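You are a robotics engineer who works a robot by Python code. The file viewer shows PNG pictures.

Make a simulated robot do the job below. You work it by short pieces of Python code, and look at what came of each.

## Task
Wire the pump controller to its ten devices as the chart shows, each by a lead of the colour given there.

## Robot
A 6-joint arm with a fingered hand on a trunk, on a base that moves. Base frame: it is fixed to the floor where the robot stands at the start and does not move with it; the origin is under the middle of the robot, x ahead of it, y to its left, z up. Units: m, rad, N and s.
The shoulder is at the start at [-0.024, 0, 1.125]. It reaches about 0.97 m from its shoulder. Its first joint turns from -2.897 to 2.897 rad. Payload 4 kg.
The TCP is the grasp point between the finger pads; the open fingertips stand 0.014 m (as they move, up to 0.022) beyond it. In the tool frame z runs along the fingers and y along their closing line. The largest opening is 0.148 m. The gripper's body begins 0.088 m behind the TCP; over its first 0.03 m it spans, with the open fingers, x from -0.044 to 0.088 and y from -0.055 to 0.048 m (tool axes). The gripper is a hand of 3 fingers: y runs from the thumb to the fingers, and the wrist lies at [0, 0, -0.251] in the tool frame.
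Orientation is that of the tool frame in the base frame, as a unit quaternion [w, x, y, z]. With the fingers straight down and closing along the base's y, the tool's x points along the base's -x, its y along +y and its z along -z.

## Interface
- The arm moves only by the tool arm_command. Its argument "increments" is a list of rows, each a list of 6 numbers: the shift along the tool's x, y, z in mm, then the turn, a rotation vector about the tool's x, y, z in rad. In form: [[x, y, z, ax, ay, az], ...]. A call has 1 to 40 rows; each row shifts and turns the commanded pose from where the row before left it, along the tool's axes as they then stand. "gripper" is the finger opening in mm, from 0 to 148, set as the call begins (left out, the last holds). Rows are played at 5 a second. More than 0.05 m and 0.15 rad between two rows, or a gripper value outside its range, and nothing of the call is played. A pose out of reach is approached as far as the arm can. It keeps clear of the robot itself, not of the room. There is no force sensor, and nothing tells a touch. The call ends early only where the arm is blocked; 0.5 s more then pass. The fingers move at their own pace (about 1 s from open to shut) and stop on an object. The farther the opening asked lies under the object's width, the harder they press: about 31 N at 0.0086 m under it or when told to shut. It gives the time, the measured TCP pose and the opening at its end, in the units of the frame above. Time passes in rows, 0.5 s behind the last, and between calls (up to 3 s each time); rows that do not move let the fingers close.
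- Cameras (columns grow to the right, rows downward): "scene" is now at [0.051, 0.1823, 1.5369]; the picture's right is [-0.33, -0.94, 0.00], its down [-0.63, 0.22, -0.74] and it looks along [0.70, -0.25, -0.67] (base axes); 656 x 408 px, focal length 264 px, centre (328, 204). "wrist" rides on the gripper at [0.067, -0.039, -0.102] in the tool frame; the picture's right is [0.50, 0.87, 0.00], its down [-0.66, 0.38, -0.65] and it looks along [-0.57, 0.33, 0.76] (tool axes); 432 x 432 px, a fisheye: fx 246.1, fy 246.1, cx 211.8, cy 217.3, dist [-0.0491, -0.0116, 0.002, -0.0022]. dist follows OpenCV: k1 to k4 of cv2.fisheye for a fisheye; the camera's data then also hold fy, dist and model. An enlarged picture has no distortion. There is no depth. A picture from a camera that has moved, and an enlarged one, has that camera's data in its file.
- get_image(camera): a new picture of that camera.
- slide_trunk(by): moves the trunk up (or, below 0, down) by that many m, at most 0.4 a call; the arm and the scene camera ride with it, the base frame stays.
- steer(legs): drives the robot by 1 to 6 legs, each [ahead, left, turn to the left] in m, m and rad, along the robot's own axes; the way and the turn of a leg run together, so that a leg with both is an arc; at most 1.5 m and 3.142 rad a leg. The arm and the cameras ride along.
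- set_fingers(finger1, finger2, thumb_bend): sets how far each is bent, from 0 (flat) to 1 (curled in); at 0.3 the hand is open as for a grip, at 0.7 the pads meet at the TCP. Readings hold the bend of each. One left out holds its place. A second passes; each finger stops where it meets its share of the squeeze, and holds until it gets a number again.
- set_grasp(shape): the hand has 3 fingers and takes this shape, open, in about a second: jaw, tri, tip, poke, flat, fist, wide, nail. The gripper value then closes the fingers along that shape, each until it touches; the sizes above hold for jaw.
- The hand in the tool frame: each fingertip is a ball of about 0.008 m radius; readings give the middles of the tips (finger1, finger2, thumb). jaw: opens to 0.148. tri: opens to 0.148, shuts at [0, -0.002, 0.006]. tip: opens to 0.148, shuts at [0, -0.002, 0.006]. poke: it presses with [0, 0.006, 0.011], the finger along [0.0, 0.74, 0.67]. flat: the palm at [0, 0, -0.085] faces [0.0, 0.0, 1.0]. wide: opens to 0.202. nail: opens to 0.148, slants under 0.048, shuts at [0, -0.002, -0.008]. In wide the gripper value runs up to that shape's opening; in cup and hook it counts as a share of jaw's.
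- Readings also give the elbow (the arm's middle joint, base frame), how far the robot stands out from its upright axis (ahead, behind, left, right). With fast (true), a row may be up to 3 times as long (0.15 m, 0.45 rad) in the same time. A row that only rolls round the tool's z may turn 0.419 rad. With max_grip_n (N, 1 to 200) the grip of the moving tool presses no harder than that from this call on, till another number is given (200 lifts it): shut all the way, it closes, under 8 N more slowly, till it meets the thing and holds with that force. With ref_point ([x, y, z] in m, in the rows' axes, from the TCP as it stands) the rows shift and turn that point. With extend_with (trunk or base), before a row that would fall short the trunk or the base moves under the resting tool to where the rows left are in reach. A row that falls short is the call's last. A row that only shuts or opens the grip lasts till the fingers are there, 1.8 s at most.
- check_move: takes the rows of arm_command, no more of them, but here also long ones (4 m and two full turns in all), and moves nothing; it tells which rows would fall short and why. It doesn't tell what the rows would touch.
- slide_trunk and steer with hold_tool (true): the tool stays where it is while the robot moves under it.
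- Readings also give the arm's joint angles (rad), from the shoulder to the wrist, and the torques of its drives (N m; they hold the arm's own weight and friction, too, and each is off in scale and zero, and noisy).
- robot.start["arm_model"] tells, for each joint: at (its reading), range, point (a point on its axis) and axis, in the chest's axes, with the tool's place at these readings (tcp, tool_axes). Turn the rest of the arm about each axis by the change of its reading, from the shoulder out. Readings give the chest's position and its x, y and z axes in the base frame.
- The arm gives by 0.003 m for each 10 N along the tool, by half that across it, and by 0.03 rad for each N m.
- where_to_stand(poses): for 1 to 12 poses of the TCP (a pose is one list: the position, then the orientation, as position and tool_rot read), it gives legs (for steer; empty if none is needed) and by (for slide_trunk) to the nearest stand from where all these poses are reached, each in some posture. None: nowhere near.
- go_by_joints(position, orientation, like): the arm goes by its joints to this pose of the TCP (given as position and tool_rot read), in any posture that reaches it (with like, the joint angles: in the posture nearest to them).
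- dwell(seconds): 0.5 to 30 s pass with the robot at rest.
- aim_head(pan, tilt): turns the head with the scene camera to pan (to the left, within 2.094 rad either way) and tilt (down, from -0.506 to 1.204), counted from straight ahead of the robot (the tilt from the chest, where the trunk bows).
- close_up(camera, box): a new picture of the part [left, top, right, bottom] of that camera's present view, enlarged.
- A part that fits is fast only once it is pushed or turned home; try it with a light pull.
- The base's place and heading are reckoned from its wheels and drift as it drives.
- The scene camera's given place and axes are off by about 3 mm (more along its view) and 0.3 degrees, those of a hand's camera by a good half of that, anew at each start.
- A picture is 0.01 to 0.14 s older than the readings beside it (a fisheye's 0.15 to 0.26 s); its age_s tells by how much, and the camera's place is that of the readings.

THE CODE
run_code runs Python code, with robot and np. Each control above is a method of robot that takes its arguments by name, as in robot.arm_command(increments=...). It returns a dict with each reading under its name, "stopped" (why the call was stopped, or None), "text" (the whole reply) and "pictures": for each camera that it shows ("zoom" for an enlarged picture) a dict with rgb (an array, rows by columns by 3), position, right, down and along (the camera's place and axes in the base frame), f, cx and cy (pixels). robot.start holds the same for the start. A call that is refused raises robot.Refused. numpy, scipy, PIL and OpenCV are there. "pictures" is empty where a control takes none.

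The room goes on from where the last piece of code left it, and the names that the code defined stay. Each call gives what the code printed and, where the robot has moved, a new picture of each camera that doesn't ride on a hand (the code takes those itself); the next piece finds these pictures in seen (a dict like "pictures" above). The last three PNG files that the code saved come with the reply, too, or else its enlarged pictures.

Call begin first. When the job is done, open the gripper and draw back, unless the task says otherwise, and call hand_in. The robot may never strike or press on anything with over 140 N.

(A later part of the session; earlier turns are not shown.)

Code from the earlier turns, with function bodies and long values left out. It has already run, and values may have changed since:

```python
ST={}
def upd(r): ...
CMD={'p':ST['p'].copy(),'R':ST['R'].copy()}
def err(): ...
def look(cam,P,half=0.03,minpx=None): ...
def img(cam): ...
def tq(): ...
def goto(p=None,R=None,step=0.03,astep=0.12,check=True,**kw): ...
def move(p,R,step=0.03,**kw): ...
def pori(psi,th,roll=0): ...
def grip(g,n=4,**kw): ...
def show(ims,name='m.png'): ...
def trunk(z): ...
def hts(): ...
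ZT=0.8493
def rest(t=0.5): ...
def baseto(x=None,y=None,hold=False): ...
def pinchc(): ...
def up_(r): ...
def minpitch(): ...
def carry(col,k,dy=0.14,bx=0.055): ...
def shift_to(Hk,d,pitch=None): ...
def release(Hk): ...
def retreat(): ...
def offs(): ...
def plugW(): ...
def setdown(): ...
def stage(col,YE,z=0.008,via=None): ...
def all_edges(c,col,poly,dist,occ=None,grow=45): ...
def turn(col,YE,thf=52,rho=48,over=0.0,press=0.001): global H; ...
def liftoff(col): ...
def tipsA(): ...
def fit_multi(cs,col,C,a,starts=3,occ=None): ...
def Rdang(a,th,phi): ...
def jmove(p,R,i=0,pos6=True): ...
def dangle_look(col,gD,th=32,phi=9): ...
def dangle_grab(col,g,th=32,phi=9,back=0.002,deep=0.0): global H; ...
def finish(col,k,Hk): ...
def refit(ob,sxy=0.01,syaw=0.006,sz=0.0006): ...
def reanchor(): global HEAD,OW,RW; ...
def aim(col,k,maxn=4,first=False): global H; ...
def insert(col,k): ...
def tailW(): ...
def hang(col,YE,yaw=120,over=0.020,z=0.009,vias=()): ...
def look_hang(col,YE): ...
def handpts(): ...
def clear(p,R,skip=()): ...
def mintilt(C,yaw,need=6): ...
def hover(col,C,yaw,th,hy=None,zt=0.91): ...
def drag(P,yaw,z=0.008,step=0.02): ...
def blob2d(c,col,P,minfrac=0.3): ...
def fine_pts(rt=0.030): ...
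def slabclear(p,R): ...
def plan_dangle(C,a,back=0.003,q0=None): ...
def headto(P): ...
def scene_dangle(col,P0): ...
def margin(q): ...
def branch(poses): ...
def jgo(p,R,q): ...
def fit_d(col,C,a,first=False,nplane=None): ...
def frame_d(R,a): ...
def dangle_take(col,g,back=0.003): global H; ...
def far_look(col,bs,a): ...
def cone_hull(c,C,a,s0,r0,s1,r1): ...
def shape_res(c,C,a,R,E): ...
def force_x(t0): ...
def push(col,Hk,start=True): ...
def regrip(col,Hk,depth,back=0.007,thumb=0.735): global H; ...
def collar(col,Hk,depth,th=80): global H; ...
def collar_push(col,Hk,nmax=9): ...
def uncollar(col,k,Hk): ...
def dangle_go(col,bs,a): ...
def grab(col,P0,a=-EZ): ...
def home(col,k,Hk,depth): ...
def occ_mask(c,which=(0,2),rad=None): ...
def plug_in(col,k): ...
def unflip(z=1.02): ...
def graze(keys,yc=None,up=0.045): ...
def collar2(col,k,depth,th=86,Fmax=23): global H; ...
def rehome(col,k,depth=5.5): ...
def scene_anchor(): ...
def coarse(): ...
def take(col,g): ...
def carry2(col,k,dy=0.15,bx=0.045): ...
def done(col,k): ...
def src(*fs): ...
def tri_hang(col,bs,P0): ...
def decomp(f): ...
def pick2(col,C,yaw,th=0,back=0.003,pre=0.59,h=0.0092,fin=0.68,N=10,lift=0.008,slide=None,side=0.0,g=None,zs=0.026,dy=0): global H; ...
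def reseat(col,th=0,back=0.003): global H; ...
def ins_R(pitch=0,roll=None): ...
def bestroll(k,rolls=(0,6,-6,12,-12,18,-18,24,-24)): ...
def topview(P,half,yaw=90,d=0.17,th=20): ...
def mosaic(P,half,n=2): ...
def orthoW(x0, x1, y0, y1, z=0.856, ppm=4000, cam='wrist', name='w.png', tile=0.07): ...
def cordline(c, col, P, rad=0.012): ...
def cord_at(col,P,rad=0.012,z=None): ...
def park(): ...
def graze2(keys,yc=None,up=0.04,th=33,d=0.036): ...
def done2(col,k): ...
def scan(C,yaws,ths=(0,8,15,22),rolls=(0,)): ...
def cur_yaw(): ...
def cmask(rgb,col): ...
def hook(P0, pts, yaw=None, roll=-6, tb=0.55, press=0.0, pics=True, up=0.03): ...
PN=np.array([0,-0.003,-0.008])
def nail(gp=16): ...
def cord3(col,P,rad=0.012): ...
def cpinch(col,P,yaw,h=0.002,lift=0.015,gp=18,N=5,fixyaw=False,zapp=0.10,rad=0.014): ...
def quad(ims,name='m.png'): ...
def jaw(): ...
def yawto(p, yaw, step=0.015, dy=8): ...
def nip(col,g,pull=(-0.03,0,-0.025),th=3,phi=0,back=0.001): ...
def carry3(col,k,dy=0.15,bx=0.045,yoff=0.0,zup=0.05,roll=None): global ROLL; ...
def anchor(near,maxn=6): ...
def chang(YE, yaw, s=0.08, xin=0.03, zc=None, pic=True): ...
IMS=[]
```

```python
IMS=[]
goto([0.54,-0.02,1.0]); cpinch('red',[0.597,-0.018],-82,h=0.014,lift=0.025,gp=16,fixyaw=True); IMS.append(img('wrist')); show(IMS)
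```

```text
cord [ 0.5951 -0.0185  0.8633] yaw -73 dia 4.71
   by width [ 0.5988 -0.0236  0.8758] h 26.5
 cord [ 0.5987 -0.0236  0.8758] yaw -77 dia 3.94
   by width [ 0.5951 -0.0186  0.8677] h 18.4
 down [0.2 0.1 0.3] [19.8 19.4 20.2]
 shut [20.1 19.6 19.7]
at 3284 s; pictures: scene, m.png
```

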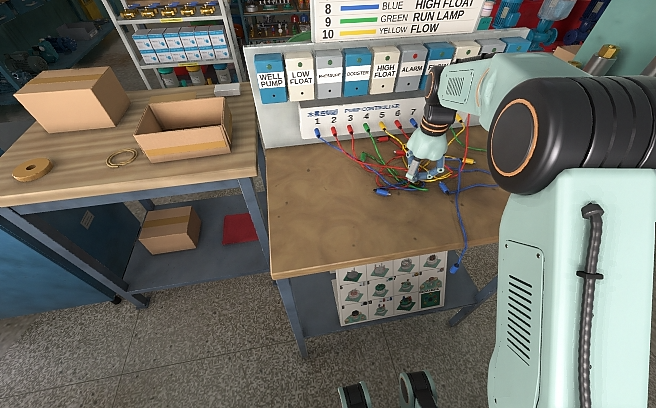

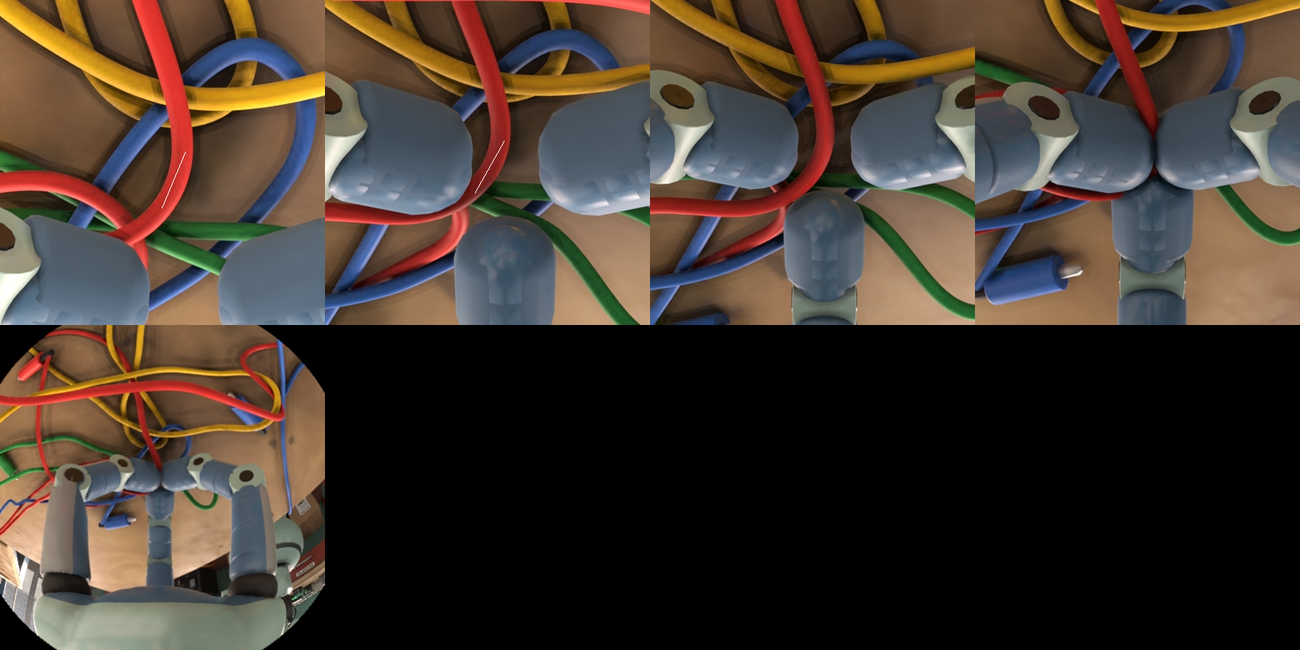

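```python
IMS=[]; headto([0.65,0.05]); rest()
def pull(pts,view,half=0.16,Fmax=3.5):
    for P in pts:
        t0=tq().copy(); yawto(P[:3],P[3],step=0.01); rest(); F_=force_x(t0); print(P,np.round(F_,1)); IMS.append(look('scene',view,half))
        if np.linalg.norm(F_)>Fmax: print('stop'); return False
    return True
pull([(0.565,0.04,0.90,-70),(0.54,0.11,0.91,-55),(0.535,0.18,0.93,-50),(0.545,0.25,0.96,-50)],[0.67,0.02,0.86],0.15); quad(IMS)
```

```text
(0.565, 0.04, 0.9, -70) [ 0.5  0.3 -1.8]
(0.54, 0.11, 0.91, -55) [-0.   0.3 -0.8]
(0.535, 0.18, 0.93, -50) [0.  0.2 0.3]
(0.545, 0.25, 0.96, -50) [-0.1  0.2  0.5]
at 3296 s; pictures: scene, m.png
```

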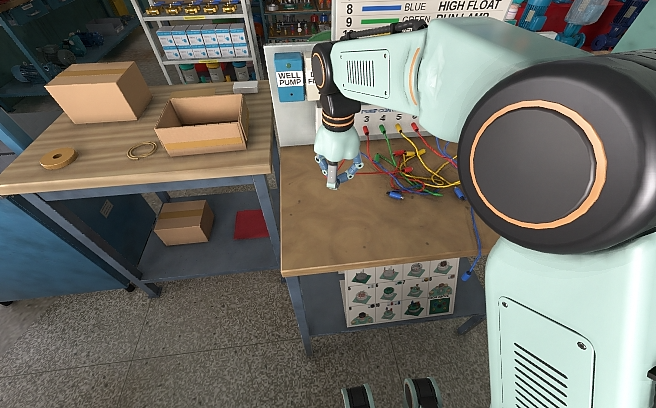

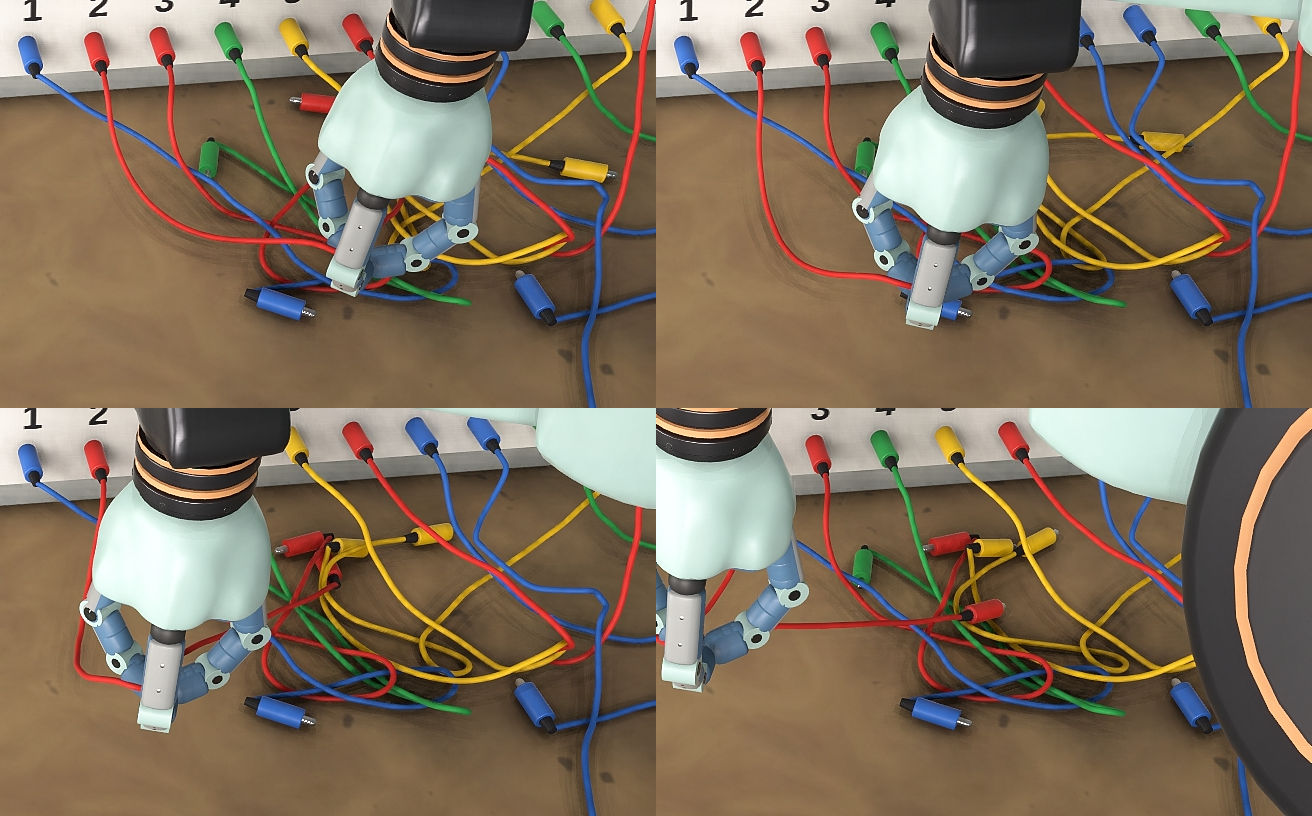

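```python
IMS=[]
baseto(0.05,0.30,hold=True); trunk(1.06); headto([0.6,0.15])
pull([(0.575,0.29,1.04,-50),(0.62,0.29,1.115,-50)],[0.62,0.15,0.90],0.2); upd(robot.dwell(seconds=1)); IMS.append(img('wrist')); quad(IMS)
```

```text
(0.575, 0.29, 1.04, -50) [0.2 0.3 1.8]
(0.62, 0.29, 1.115, -50) [-0.2  0.3  2. ]
at 3310 s; pictures: scene, m.png
```

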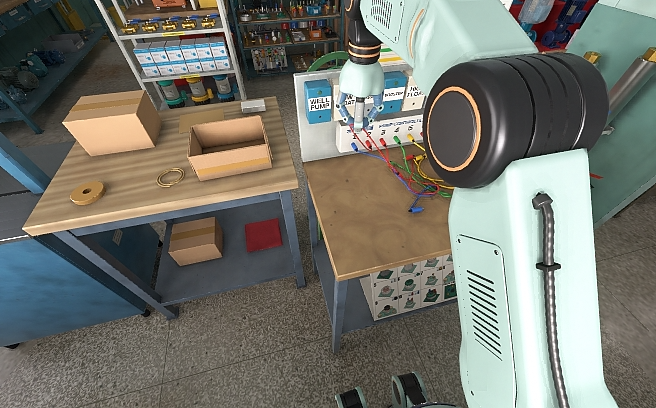

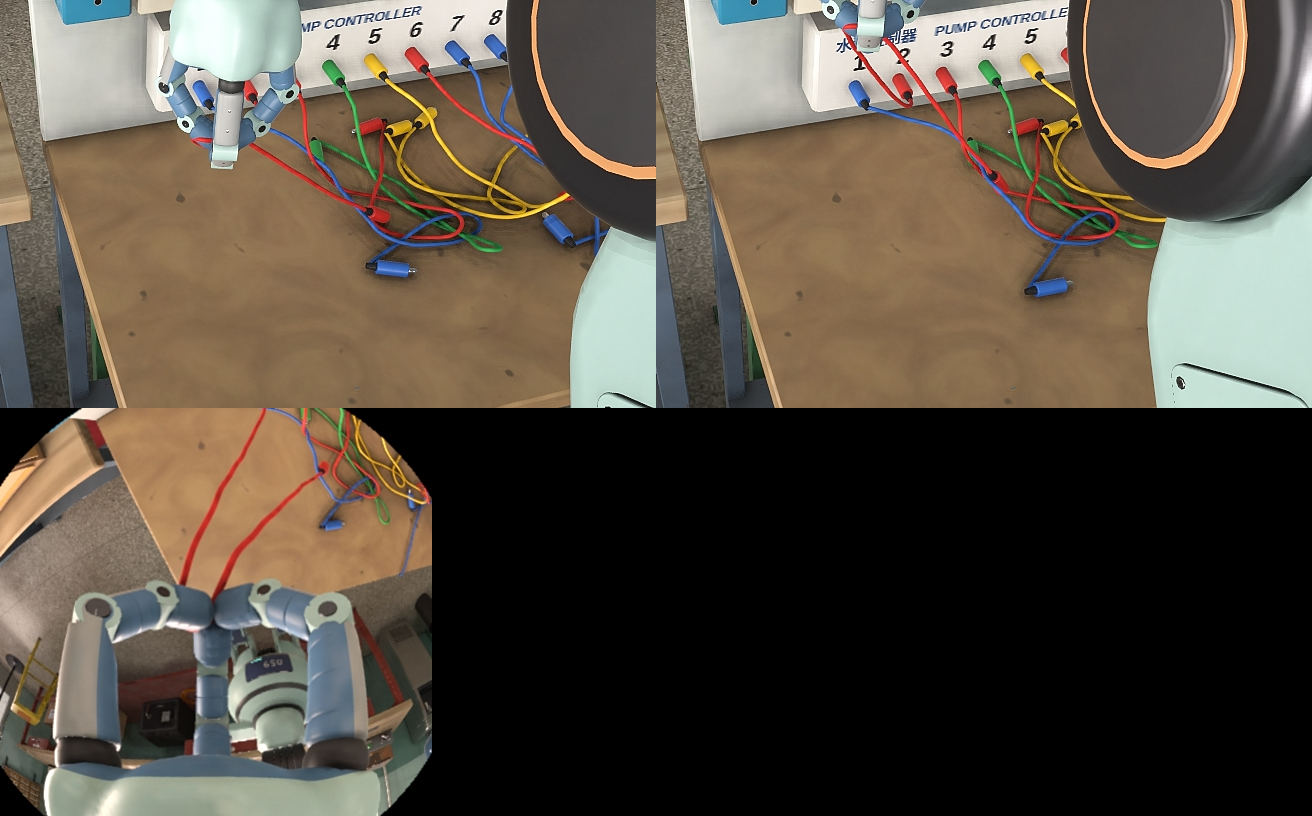

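```python
IMS=[]
yawto([0.60,0.30,1.0],-50); yawto([0.585,0.31,0.875],-50,step=0.012); grip(28); goto(CMD['p']+[0,0,0.012],step=0.008); grip(70); goto(CMD['p']+[0,0,0.03],step=0.008); IMS.append(img('wrist')); goto(CMD['p']+[0,0,0.07]); trunk(0.975)
move([0.55,0.12,1.0],pori(20,8)); rest(); orthoW(0.53,0.76,0.0,0.36,ppm=3400); show(IMS)
```

```text
at 3326 s; pictures: scene, w.png, m.png
```

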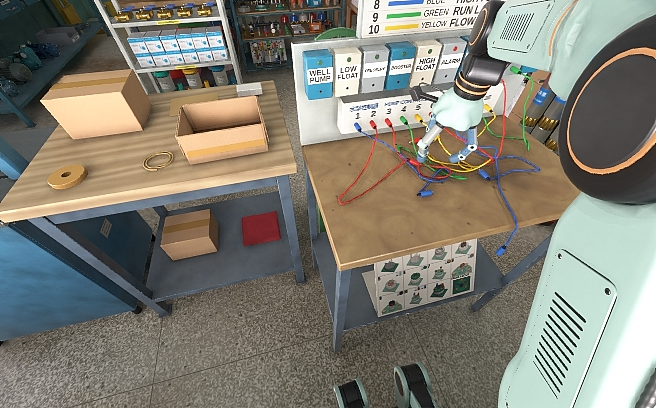

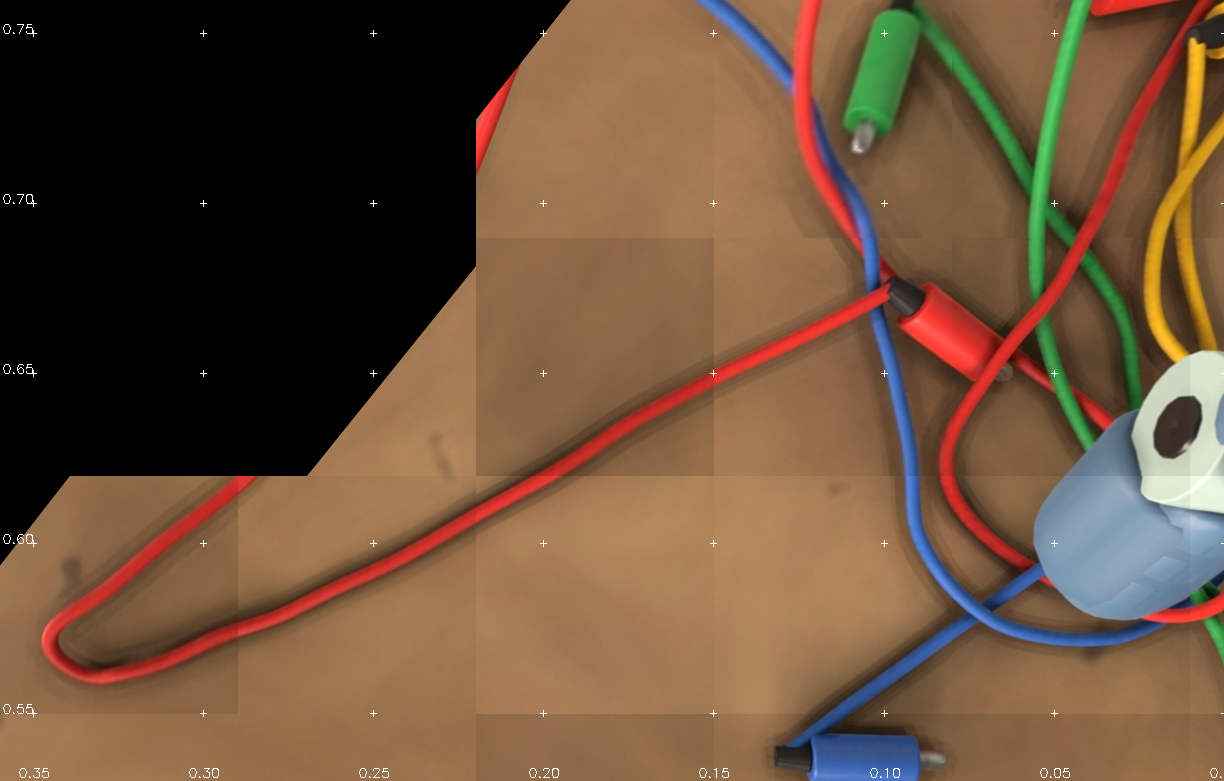

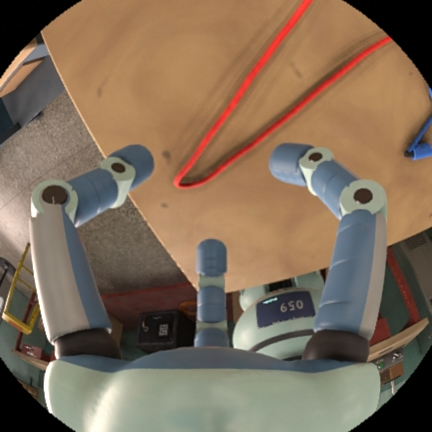

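```python
IMS=[]
move([0.60,0.17,0.98],pori(116,0)); cpinch('red',[0.638,0.173],116,h=0.003,lift=0.03); IMS.append(img('wrist'))
goto(CMD['p']+[-0.01,0.02,0.05],step=0.01); goto(CMD['p']+[-0.02,0.03,0.05],step=0.01); rest(); IMS.append(img('wrist')); IMS.append(look('scene',[0.63,0.13,0.88],0.12)); show(IMS)
```

```text
cord [0.638  0.173  0.8523] yaw 121 dia 4.37
   by width [0.6366 0.1741 0.8558] h 6.5
 cord [0.6367 0.1741 0.8558] yaw 122 dia 4.06
   by width [0.6396 0.1724 0.8513] h 2.0
 down [-2.6  0.8 -3.1] [9.1 8.5 9.6]
 shut [8.8 8.6 7.1]
at 3346 s; pictures: scene, m.png
```

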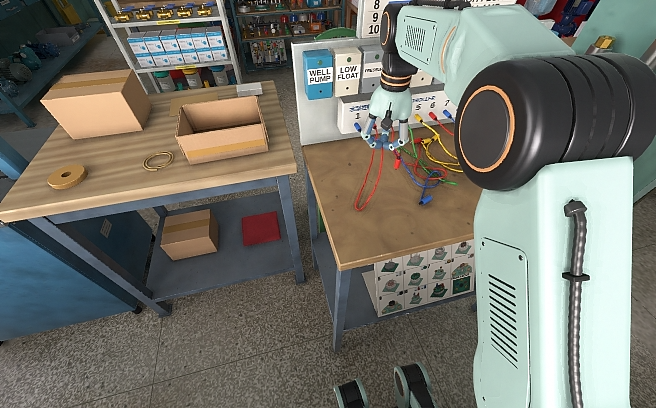

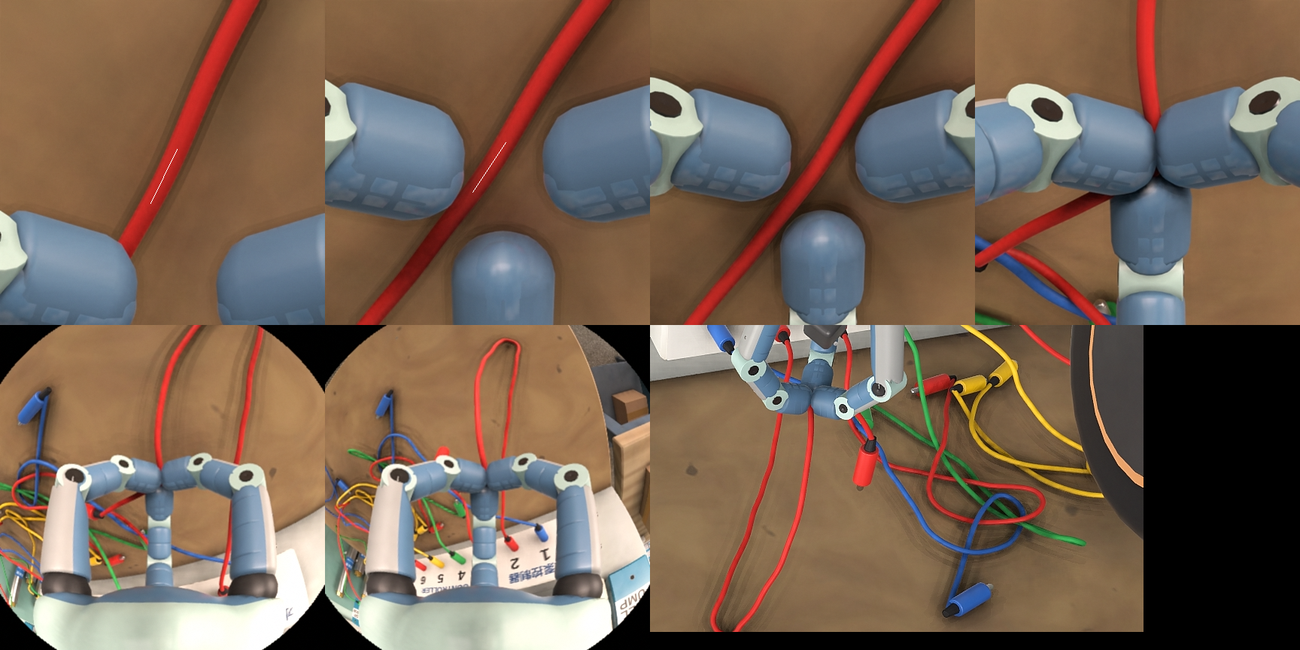

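```python
IMS=[]
chang(0.305,0,s=0.085,xin=0.025); quad(IMS)
```

```text
at 3369 s; pictures: scene, m.png
```

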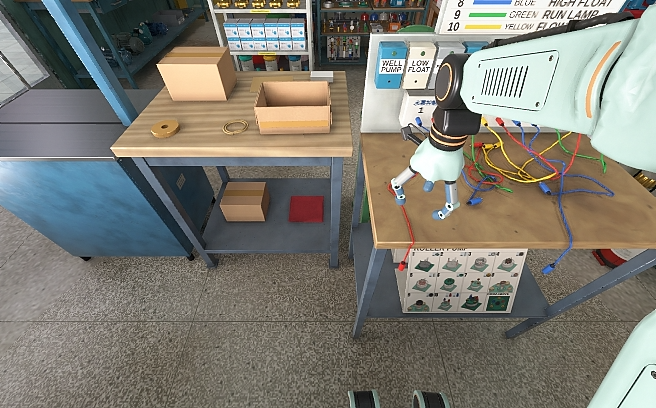

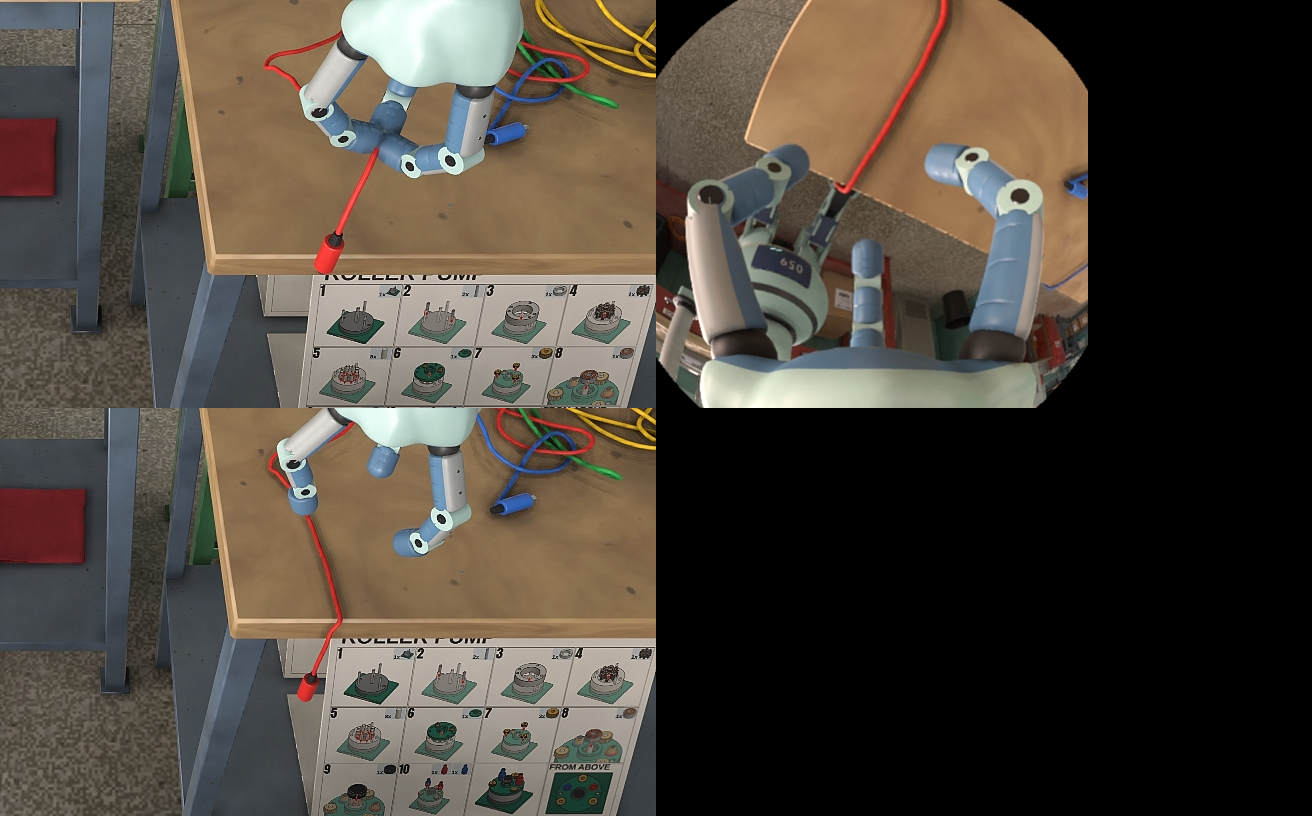

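```python
goto([0.47,0.25,1.0]); baseto(0.05,0.15); coarse(); move([0.53,-0.0,1.0],pori(10,10)); goto([0.545,-0.02,1.02]); rest(); orthoW(0.52,0.80,-0.17,0.15,ppm=3600);
```

```text
coarse drift [-1.9  6.4]
at 3377 s; pictures: scene, w.png
```

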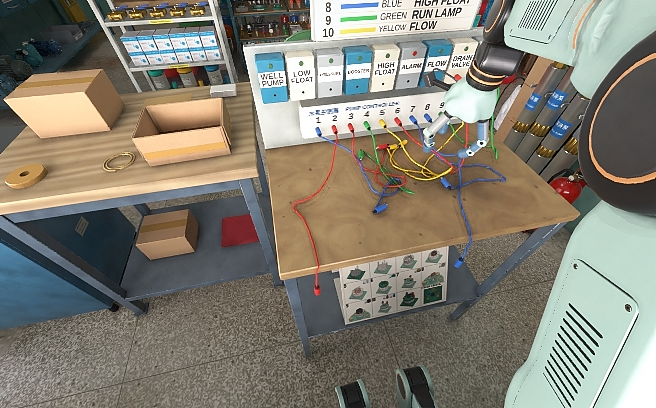

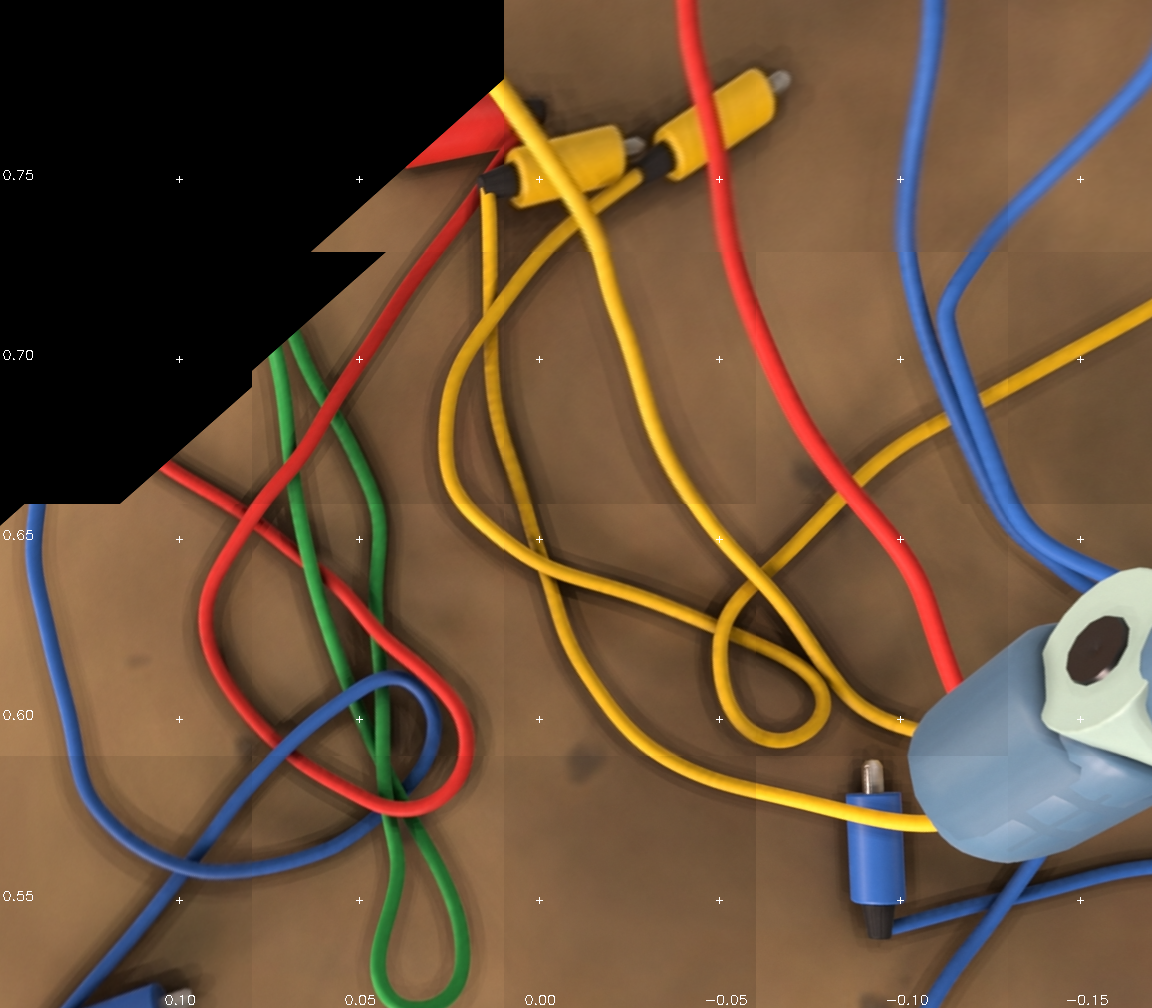

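```python
for P in ([0.645,0.044],[0.655,0.044],[0.662,0.045]):
    print(P,[(y,clear(np.r_[P,ZT+0.0085]-pori(y,0)@PN,pori(y,0))) for y in (-20,-10,0,10,20,170,190)])
```

```text
[0.645, 0.044] [(-20, (np.float64(7.7), 5)), (-10, (np.float64(4.3), 4)), (0, (np.float64(6.4), 4)), (10, (np.float64(14.5), 4)), (20, (np.float64(25.9), 4)), (170, (np.float64(43.7), 5)), (190, (np.float64(44.7), 5))]
[0.655, 0.044] [(-20, (np.float64(2.8), 5)), (-10, (np.float64(-2.3), 4)), (0, (np.float64(-1.5), 4)), (10, (np.float64(6.3), 4)), (20, (np.float64(17.7), 4)), (170, (np.float64(33.9), 5)), (190, (np.float64(34.9), 5))]
[0.662, 0.045] [(-20, (np.float64(1.5), 5)), (-10, (np.float64(-6.1), 4)), (0, (np.float64(-6.2), 4)), (10, (np.float64(1.5), 4)), (20, (np.float64(12.8), 4)), (170, (np.float64(27.2), 5)), (190, (np.float64(28.2), 5))]
at 3377 s; pictures: none, as the robot has not moved
```

```python
IMS=[]
cpinch('green',[0.652,0.044],12,h=0.003,lift=0.02,gp=14,fixyaw=True,rad=0.009); IMS.append(img('wrist')); show(IMS)
```

```text
cord [0.652  0.0448 0.8523] yaw 1 dia 4.19
   by width [0.6517 0.0445 0.8513] h 2.0
 cord [0.6516 0.0435 0.8513] yaw 8 dia 2.91
   by width [0.6516 0.0435 0.8513] h 2.0
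 down [0.9 1.1 1.6] [11.9 10.7 12.3]
 shut [11.9 11.8 10.5]
at 3391 s; pictures: scene, m.png
```

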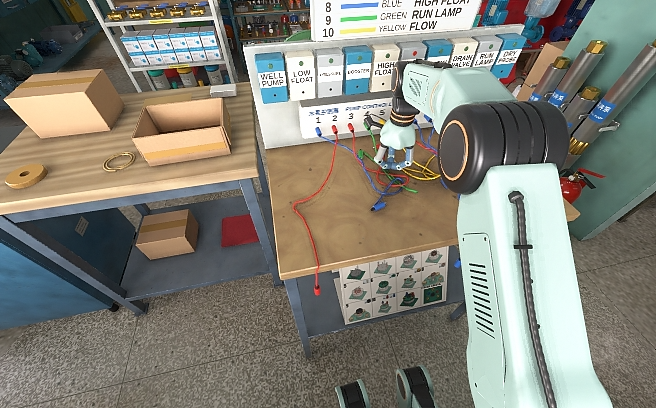

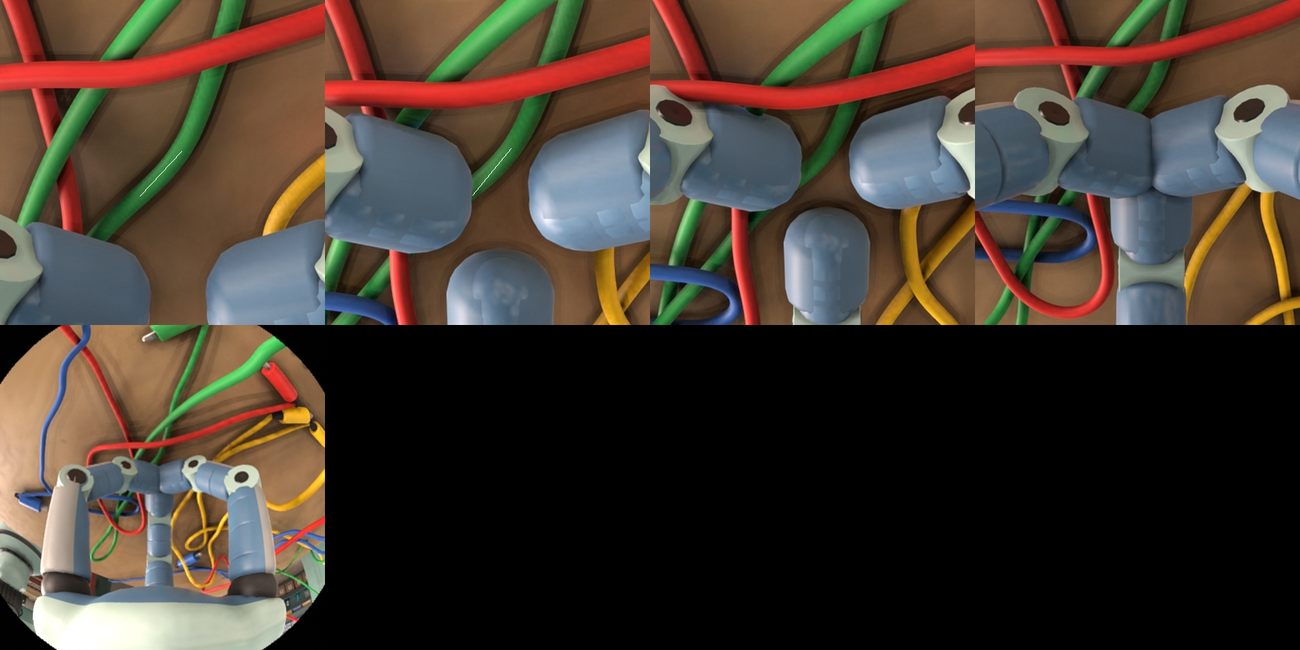

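```python
IMS=[]
goto([0.64,0.05,0.93]); move([0.62,0.07,0.97],pori(80,0)); move([0.63,0.08,0.96],pori(145,0))
print(clear(np.array([0.662,0.077,ZT+0.012])-pori(145,0)@PN,pori(145,0)))
cpinch('red',[0.663,0.077],145,h=0.010,lift=0.025,gp=14,rad=0.008,zapp=0.07); IMS.append(img('wrist')); show(IMS)
```

```text
(np.float64(24.9), 4)
 cord [0.6593 0.072  0.8593] yaw 145 dia 4.53
   by width [0.6557 0.073  0.8672] h 17.9
 cord [0.6557 0.0731 0.8672] yaw 151 dia 3.83
   by width [0.6641 0.0719 0.8558] h 6.5
 down [0.2 2.5 0.6] [17.2 16.7 17.4]
 shut [13.7 15.1 15.9]
at 3411 s; pictures: scene, m.png
```

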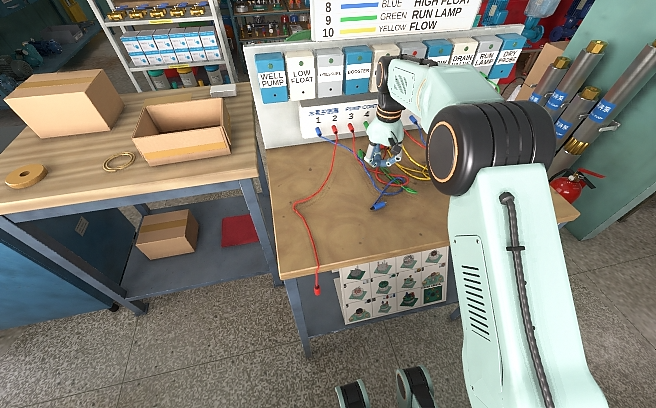

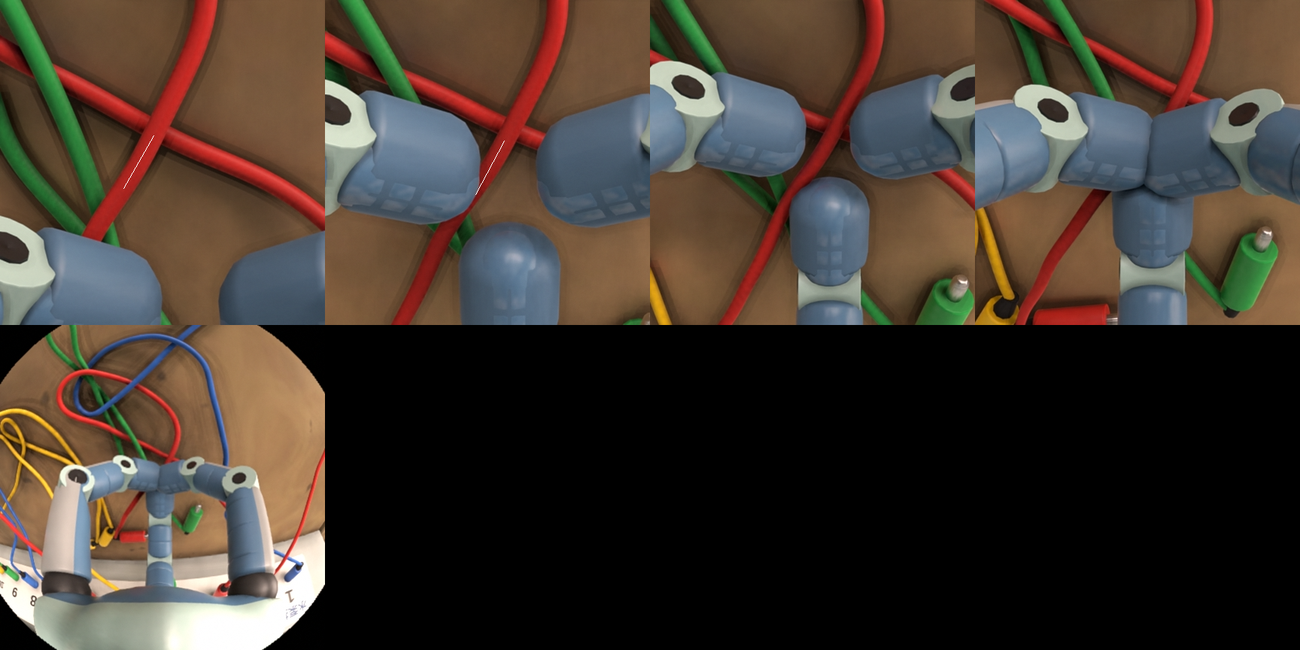

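```python
def cretry(col,P,h,ht,gp=14,lift=0.025,rad=0.007,N=5):
    # pinch again from just above, cord height h, tip height ht given
    R=CMD['R']; nail(gp); P=np.array([P[0],P[1],ZT+h]); tgt=np.r_[P[:2],ZT+ht]
    goto(tgt+[0,0,0.016]-R@PN,R,step=0.01); rest(); e=CMD['p']-ST['p']; e0=err()[0][2]; L=cord_at(col,P,rad)
    if L is not None: tgt[:2]=L['P'][:2]
    goto(tgt+[0,0,0.002]-R@PN+0.7*e,R,step=0.004,check=False)
    for i in range(4):
        if (err()[0][2]-e0>1.3 and i>0) or np.mean(hts())<ht*1e3+0.5: break
        goto(CMD['p']-[0,0,0.0014],check=False)
    print(' down',np.round(err()[0],1),hts()); IMS.append(look('wrist',P,0.035)); grip(0,max_grip_n=N); print(' shut',hts())
    goto(CMD['p']+[0,0,lift],step=0.006); rest(); IMS.append(look('wrist',ST['p']+ST['R']@PN,0.035))
IMS=[]; cretry('red',[0.659,0.073],0.011,0.0105); IMS.append(img('wrist')); show(IMS)
```

```text
cord [0.6627 0.0778 0.8603] yaw 152 dia 4.15
 down [-0.2  1.   0.5] [11.5 10.5 10.1]
 shut [11.2 11.7  9.7]
at 3420 s; pictures: scene, m.png
```

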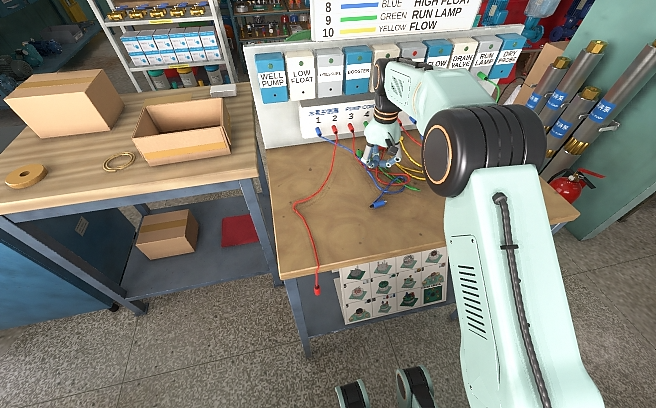

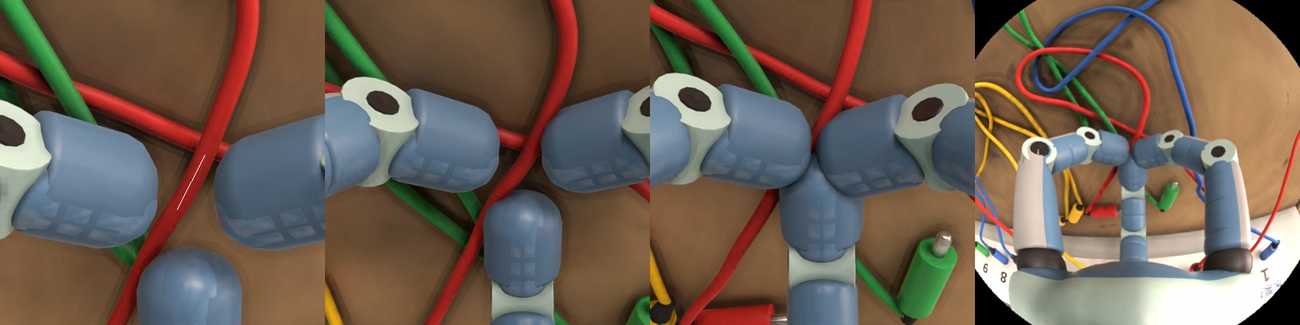

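```python
IMS=[]; headto([0.66,0.08])
goto(CMD['p']+[-0.02,0.025,0.035],step=0.01); rest(); IMS.append(img('wrist')); IMS.append(look('scene',[0.66,0.07,0.88],0.12)); quad(IMS)
```

```text
at 3423 s; pictures: scene, m.png
```

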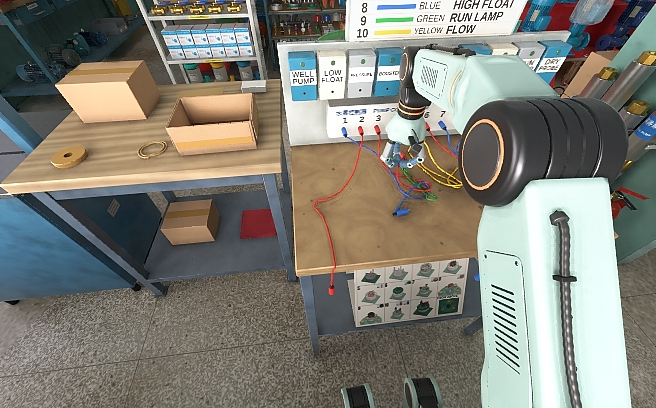

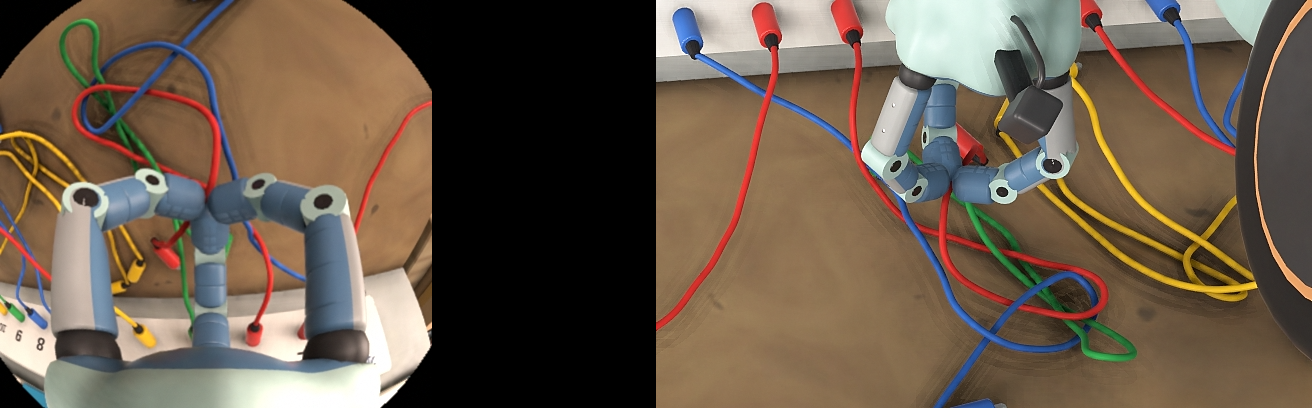

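```python
IMS=[]
yawto([0.62,0.12,0.99],180); yawto([0.615,0.16,0.99],235); upd(robot.dwell(seconds=0.7)); IMS.append(look('scene',[0.62,0.13,0.88],0.14))
yawto([0.60,0.175,0.94],245,step=0.01); yawto([0.585,0.165,0.87],250,step=0.01); IMS.append(look('scene',[0.62,0.13,0.88],0.14))
grip(28); goto(CMD['p']+[0,0,0.012],step=0.008); grip(60); goto(CMD['p']+[0,0,0.03],step=0.008); IMS.append(img('wrist')); goto(CMD['p']+[0,0,0.08]); quad(IMS)
move([0.54,0.06,1.01],pori(130,0)); move([0.545,0.03,1.02],pori(15,10)); rest(); orthoW(0.50,0.78,-0.08,0.26,ppm=3400);
```

```text
at 3447 s; pictures: scene, m.png, w.png
```

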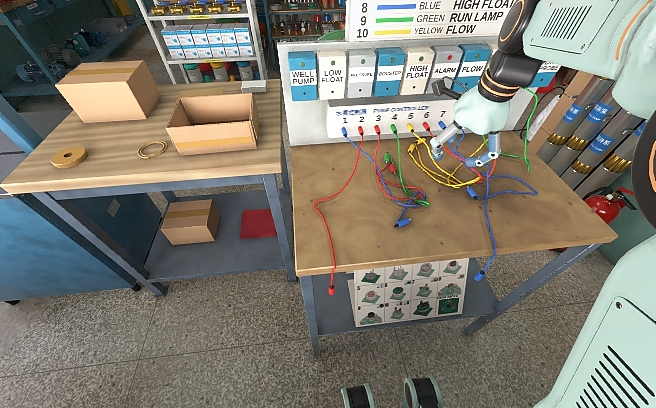

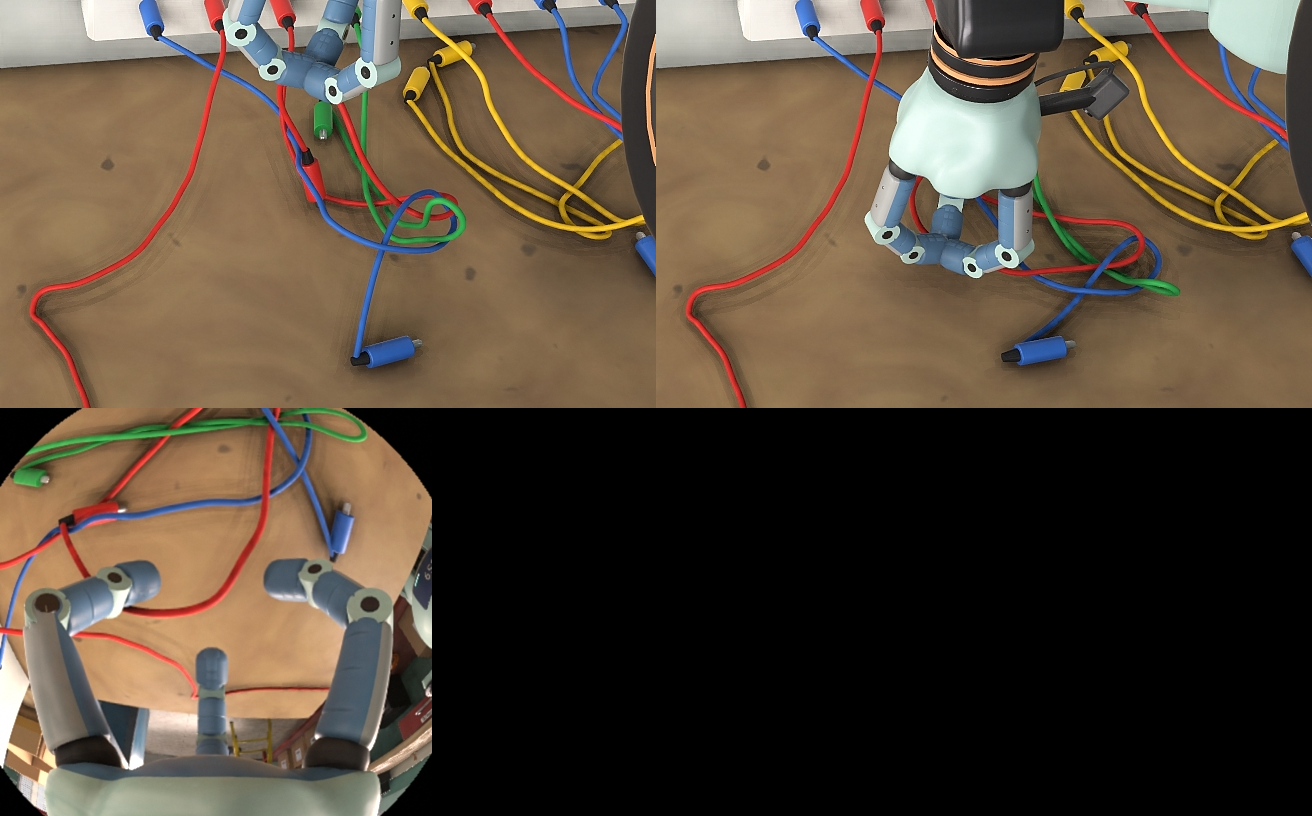

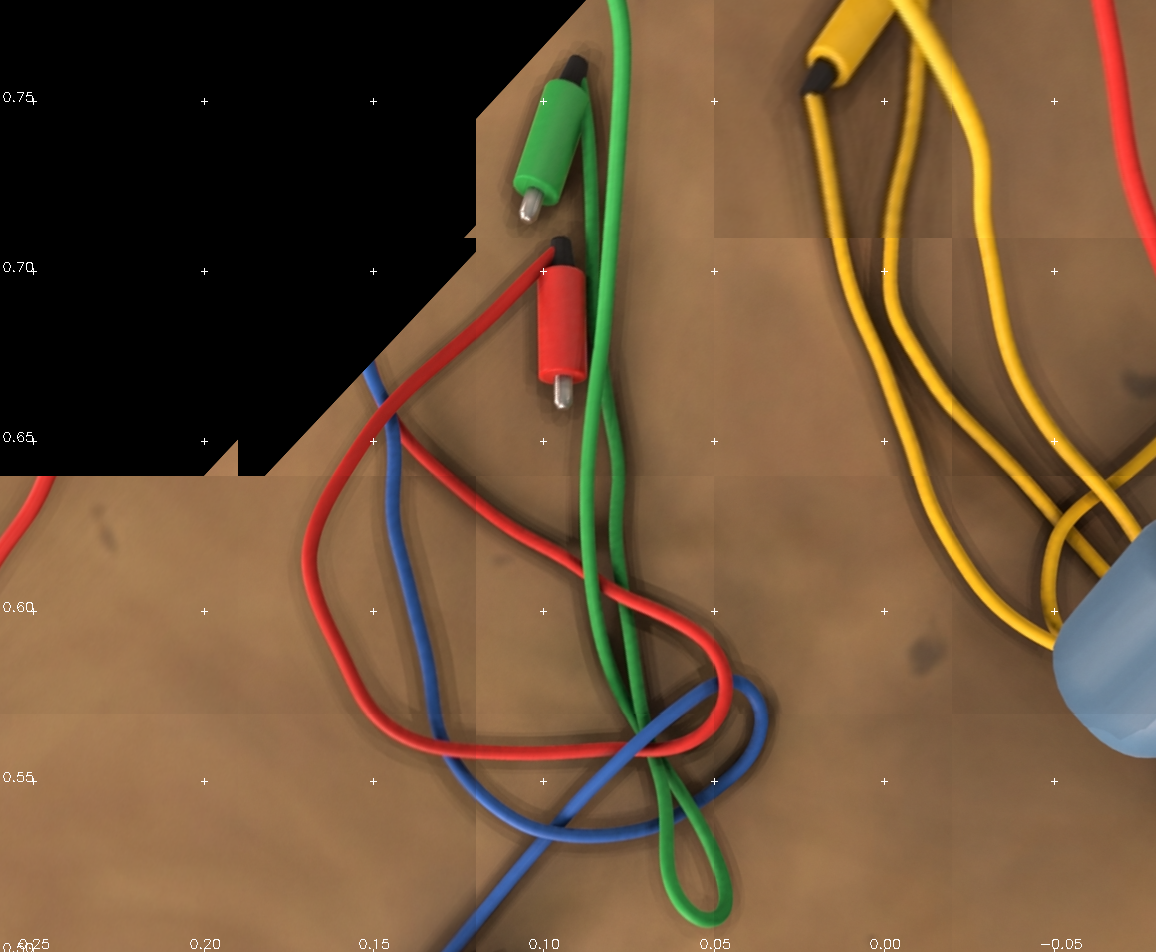

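```python
IMS=[]
move([0.60,0.16,0.97],pori(-15,0)); cpinch('red',[0.625,0.166],-15,h=0.006,lift=0.03,gp=16,rad=0.01); goto(CMD['p']+[-0.02,0.0,0.04],step=0.01); rest(); IMS.append(img('wrist')); IMS.append(look('scene',[0.63,0.13,0.88],0.12)); show(IMS)
```

```text
no cord
at 3457 s; pictures: scene, m.png
```

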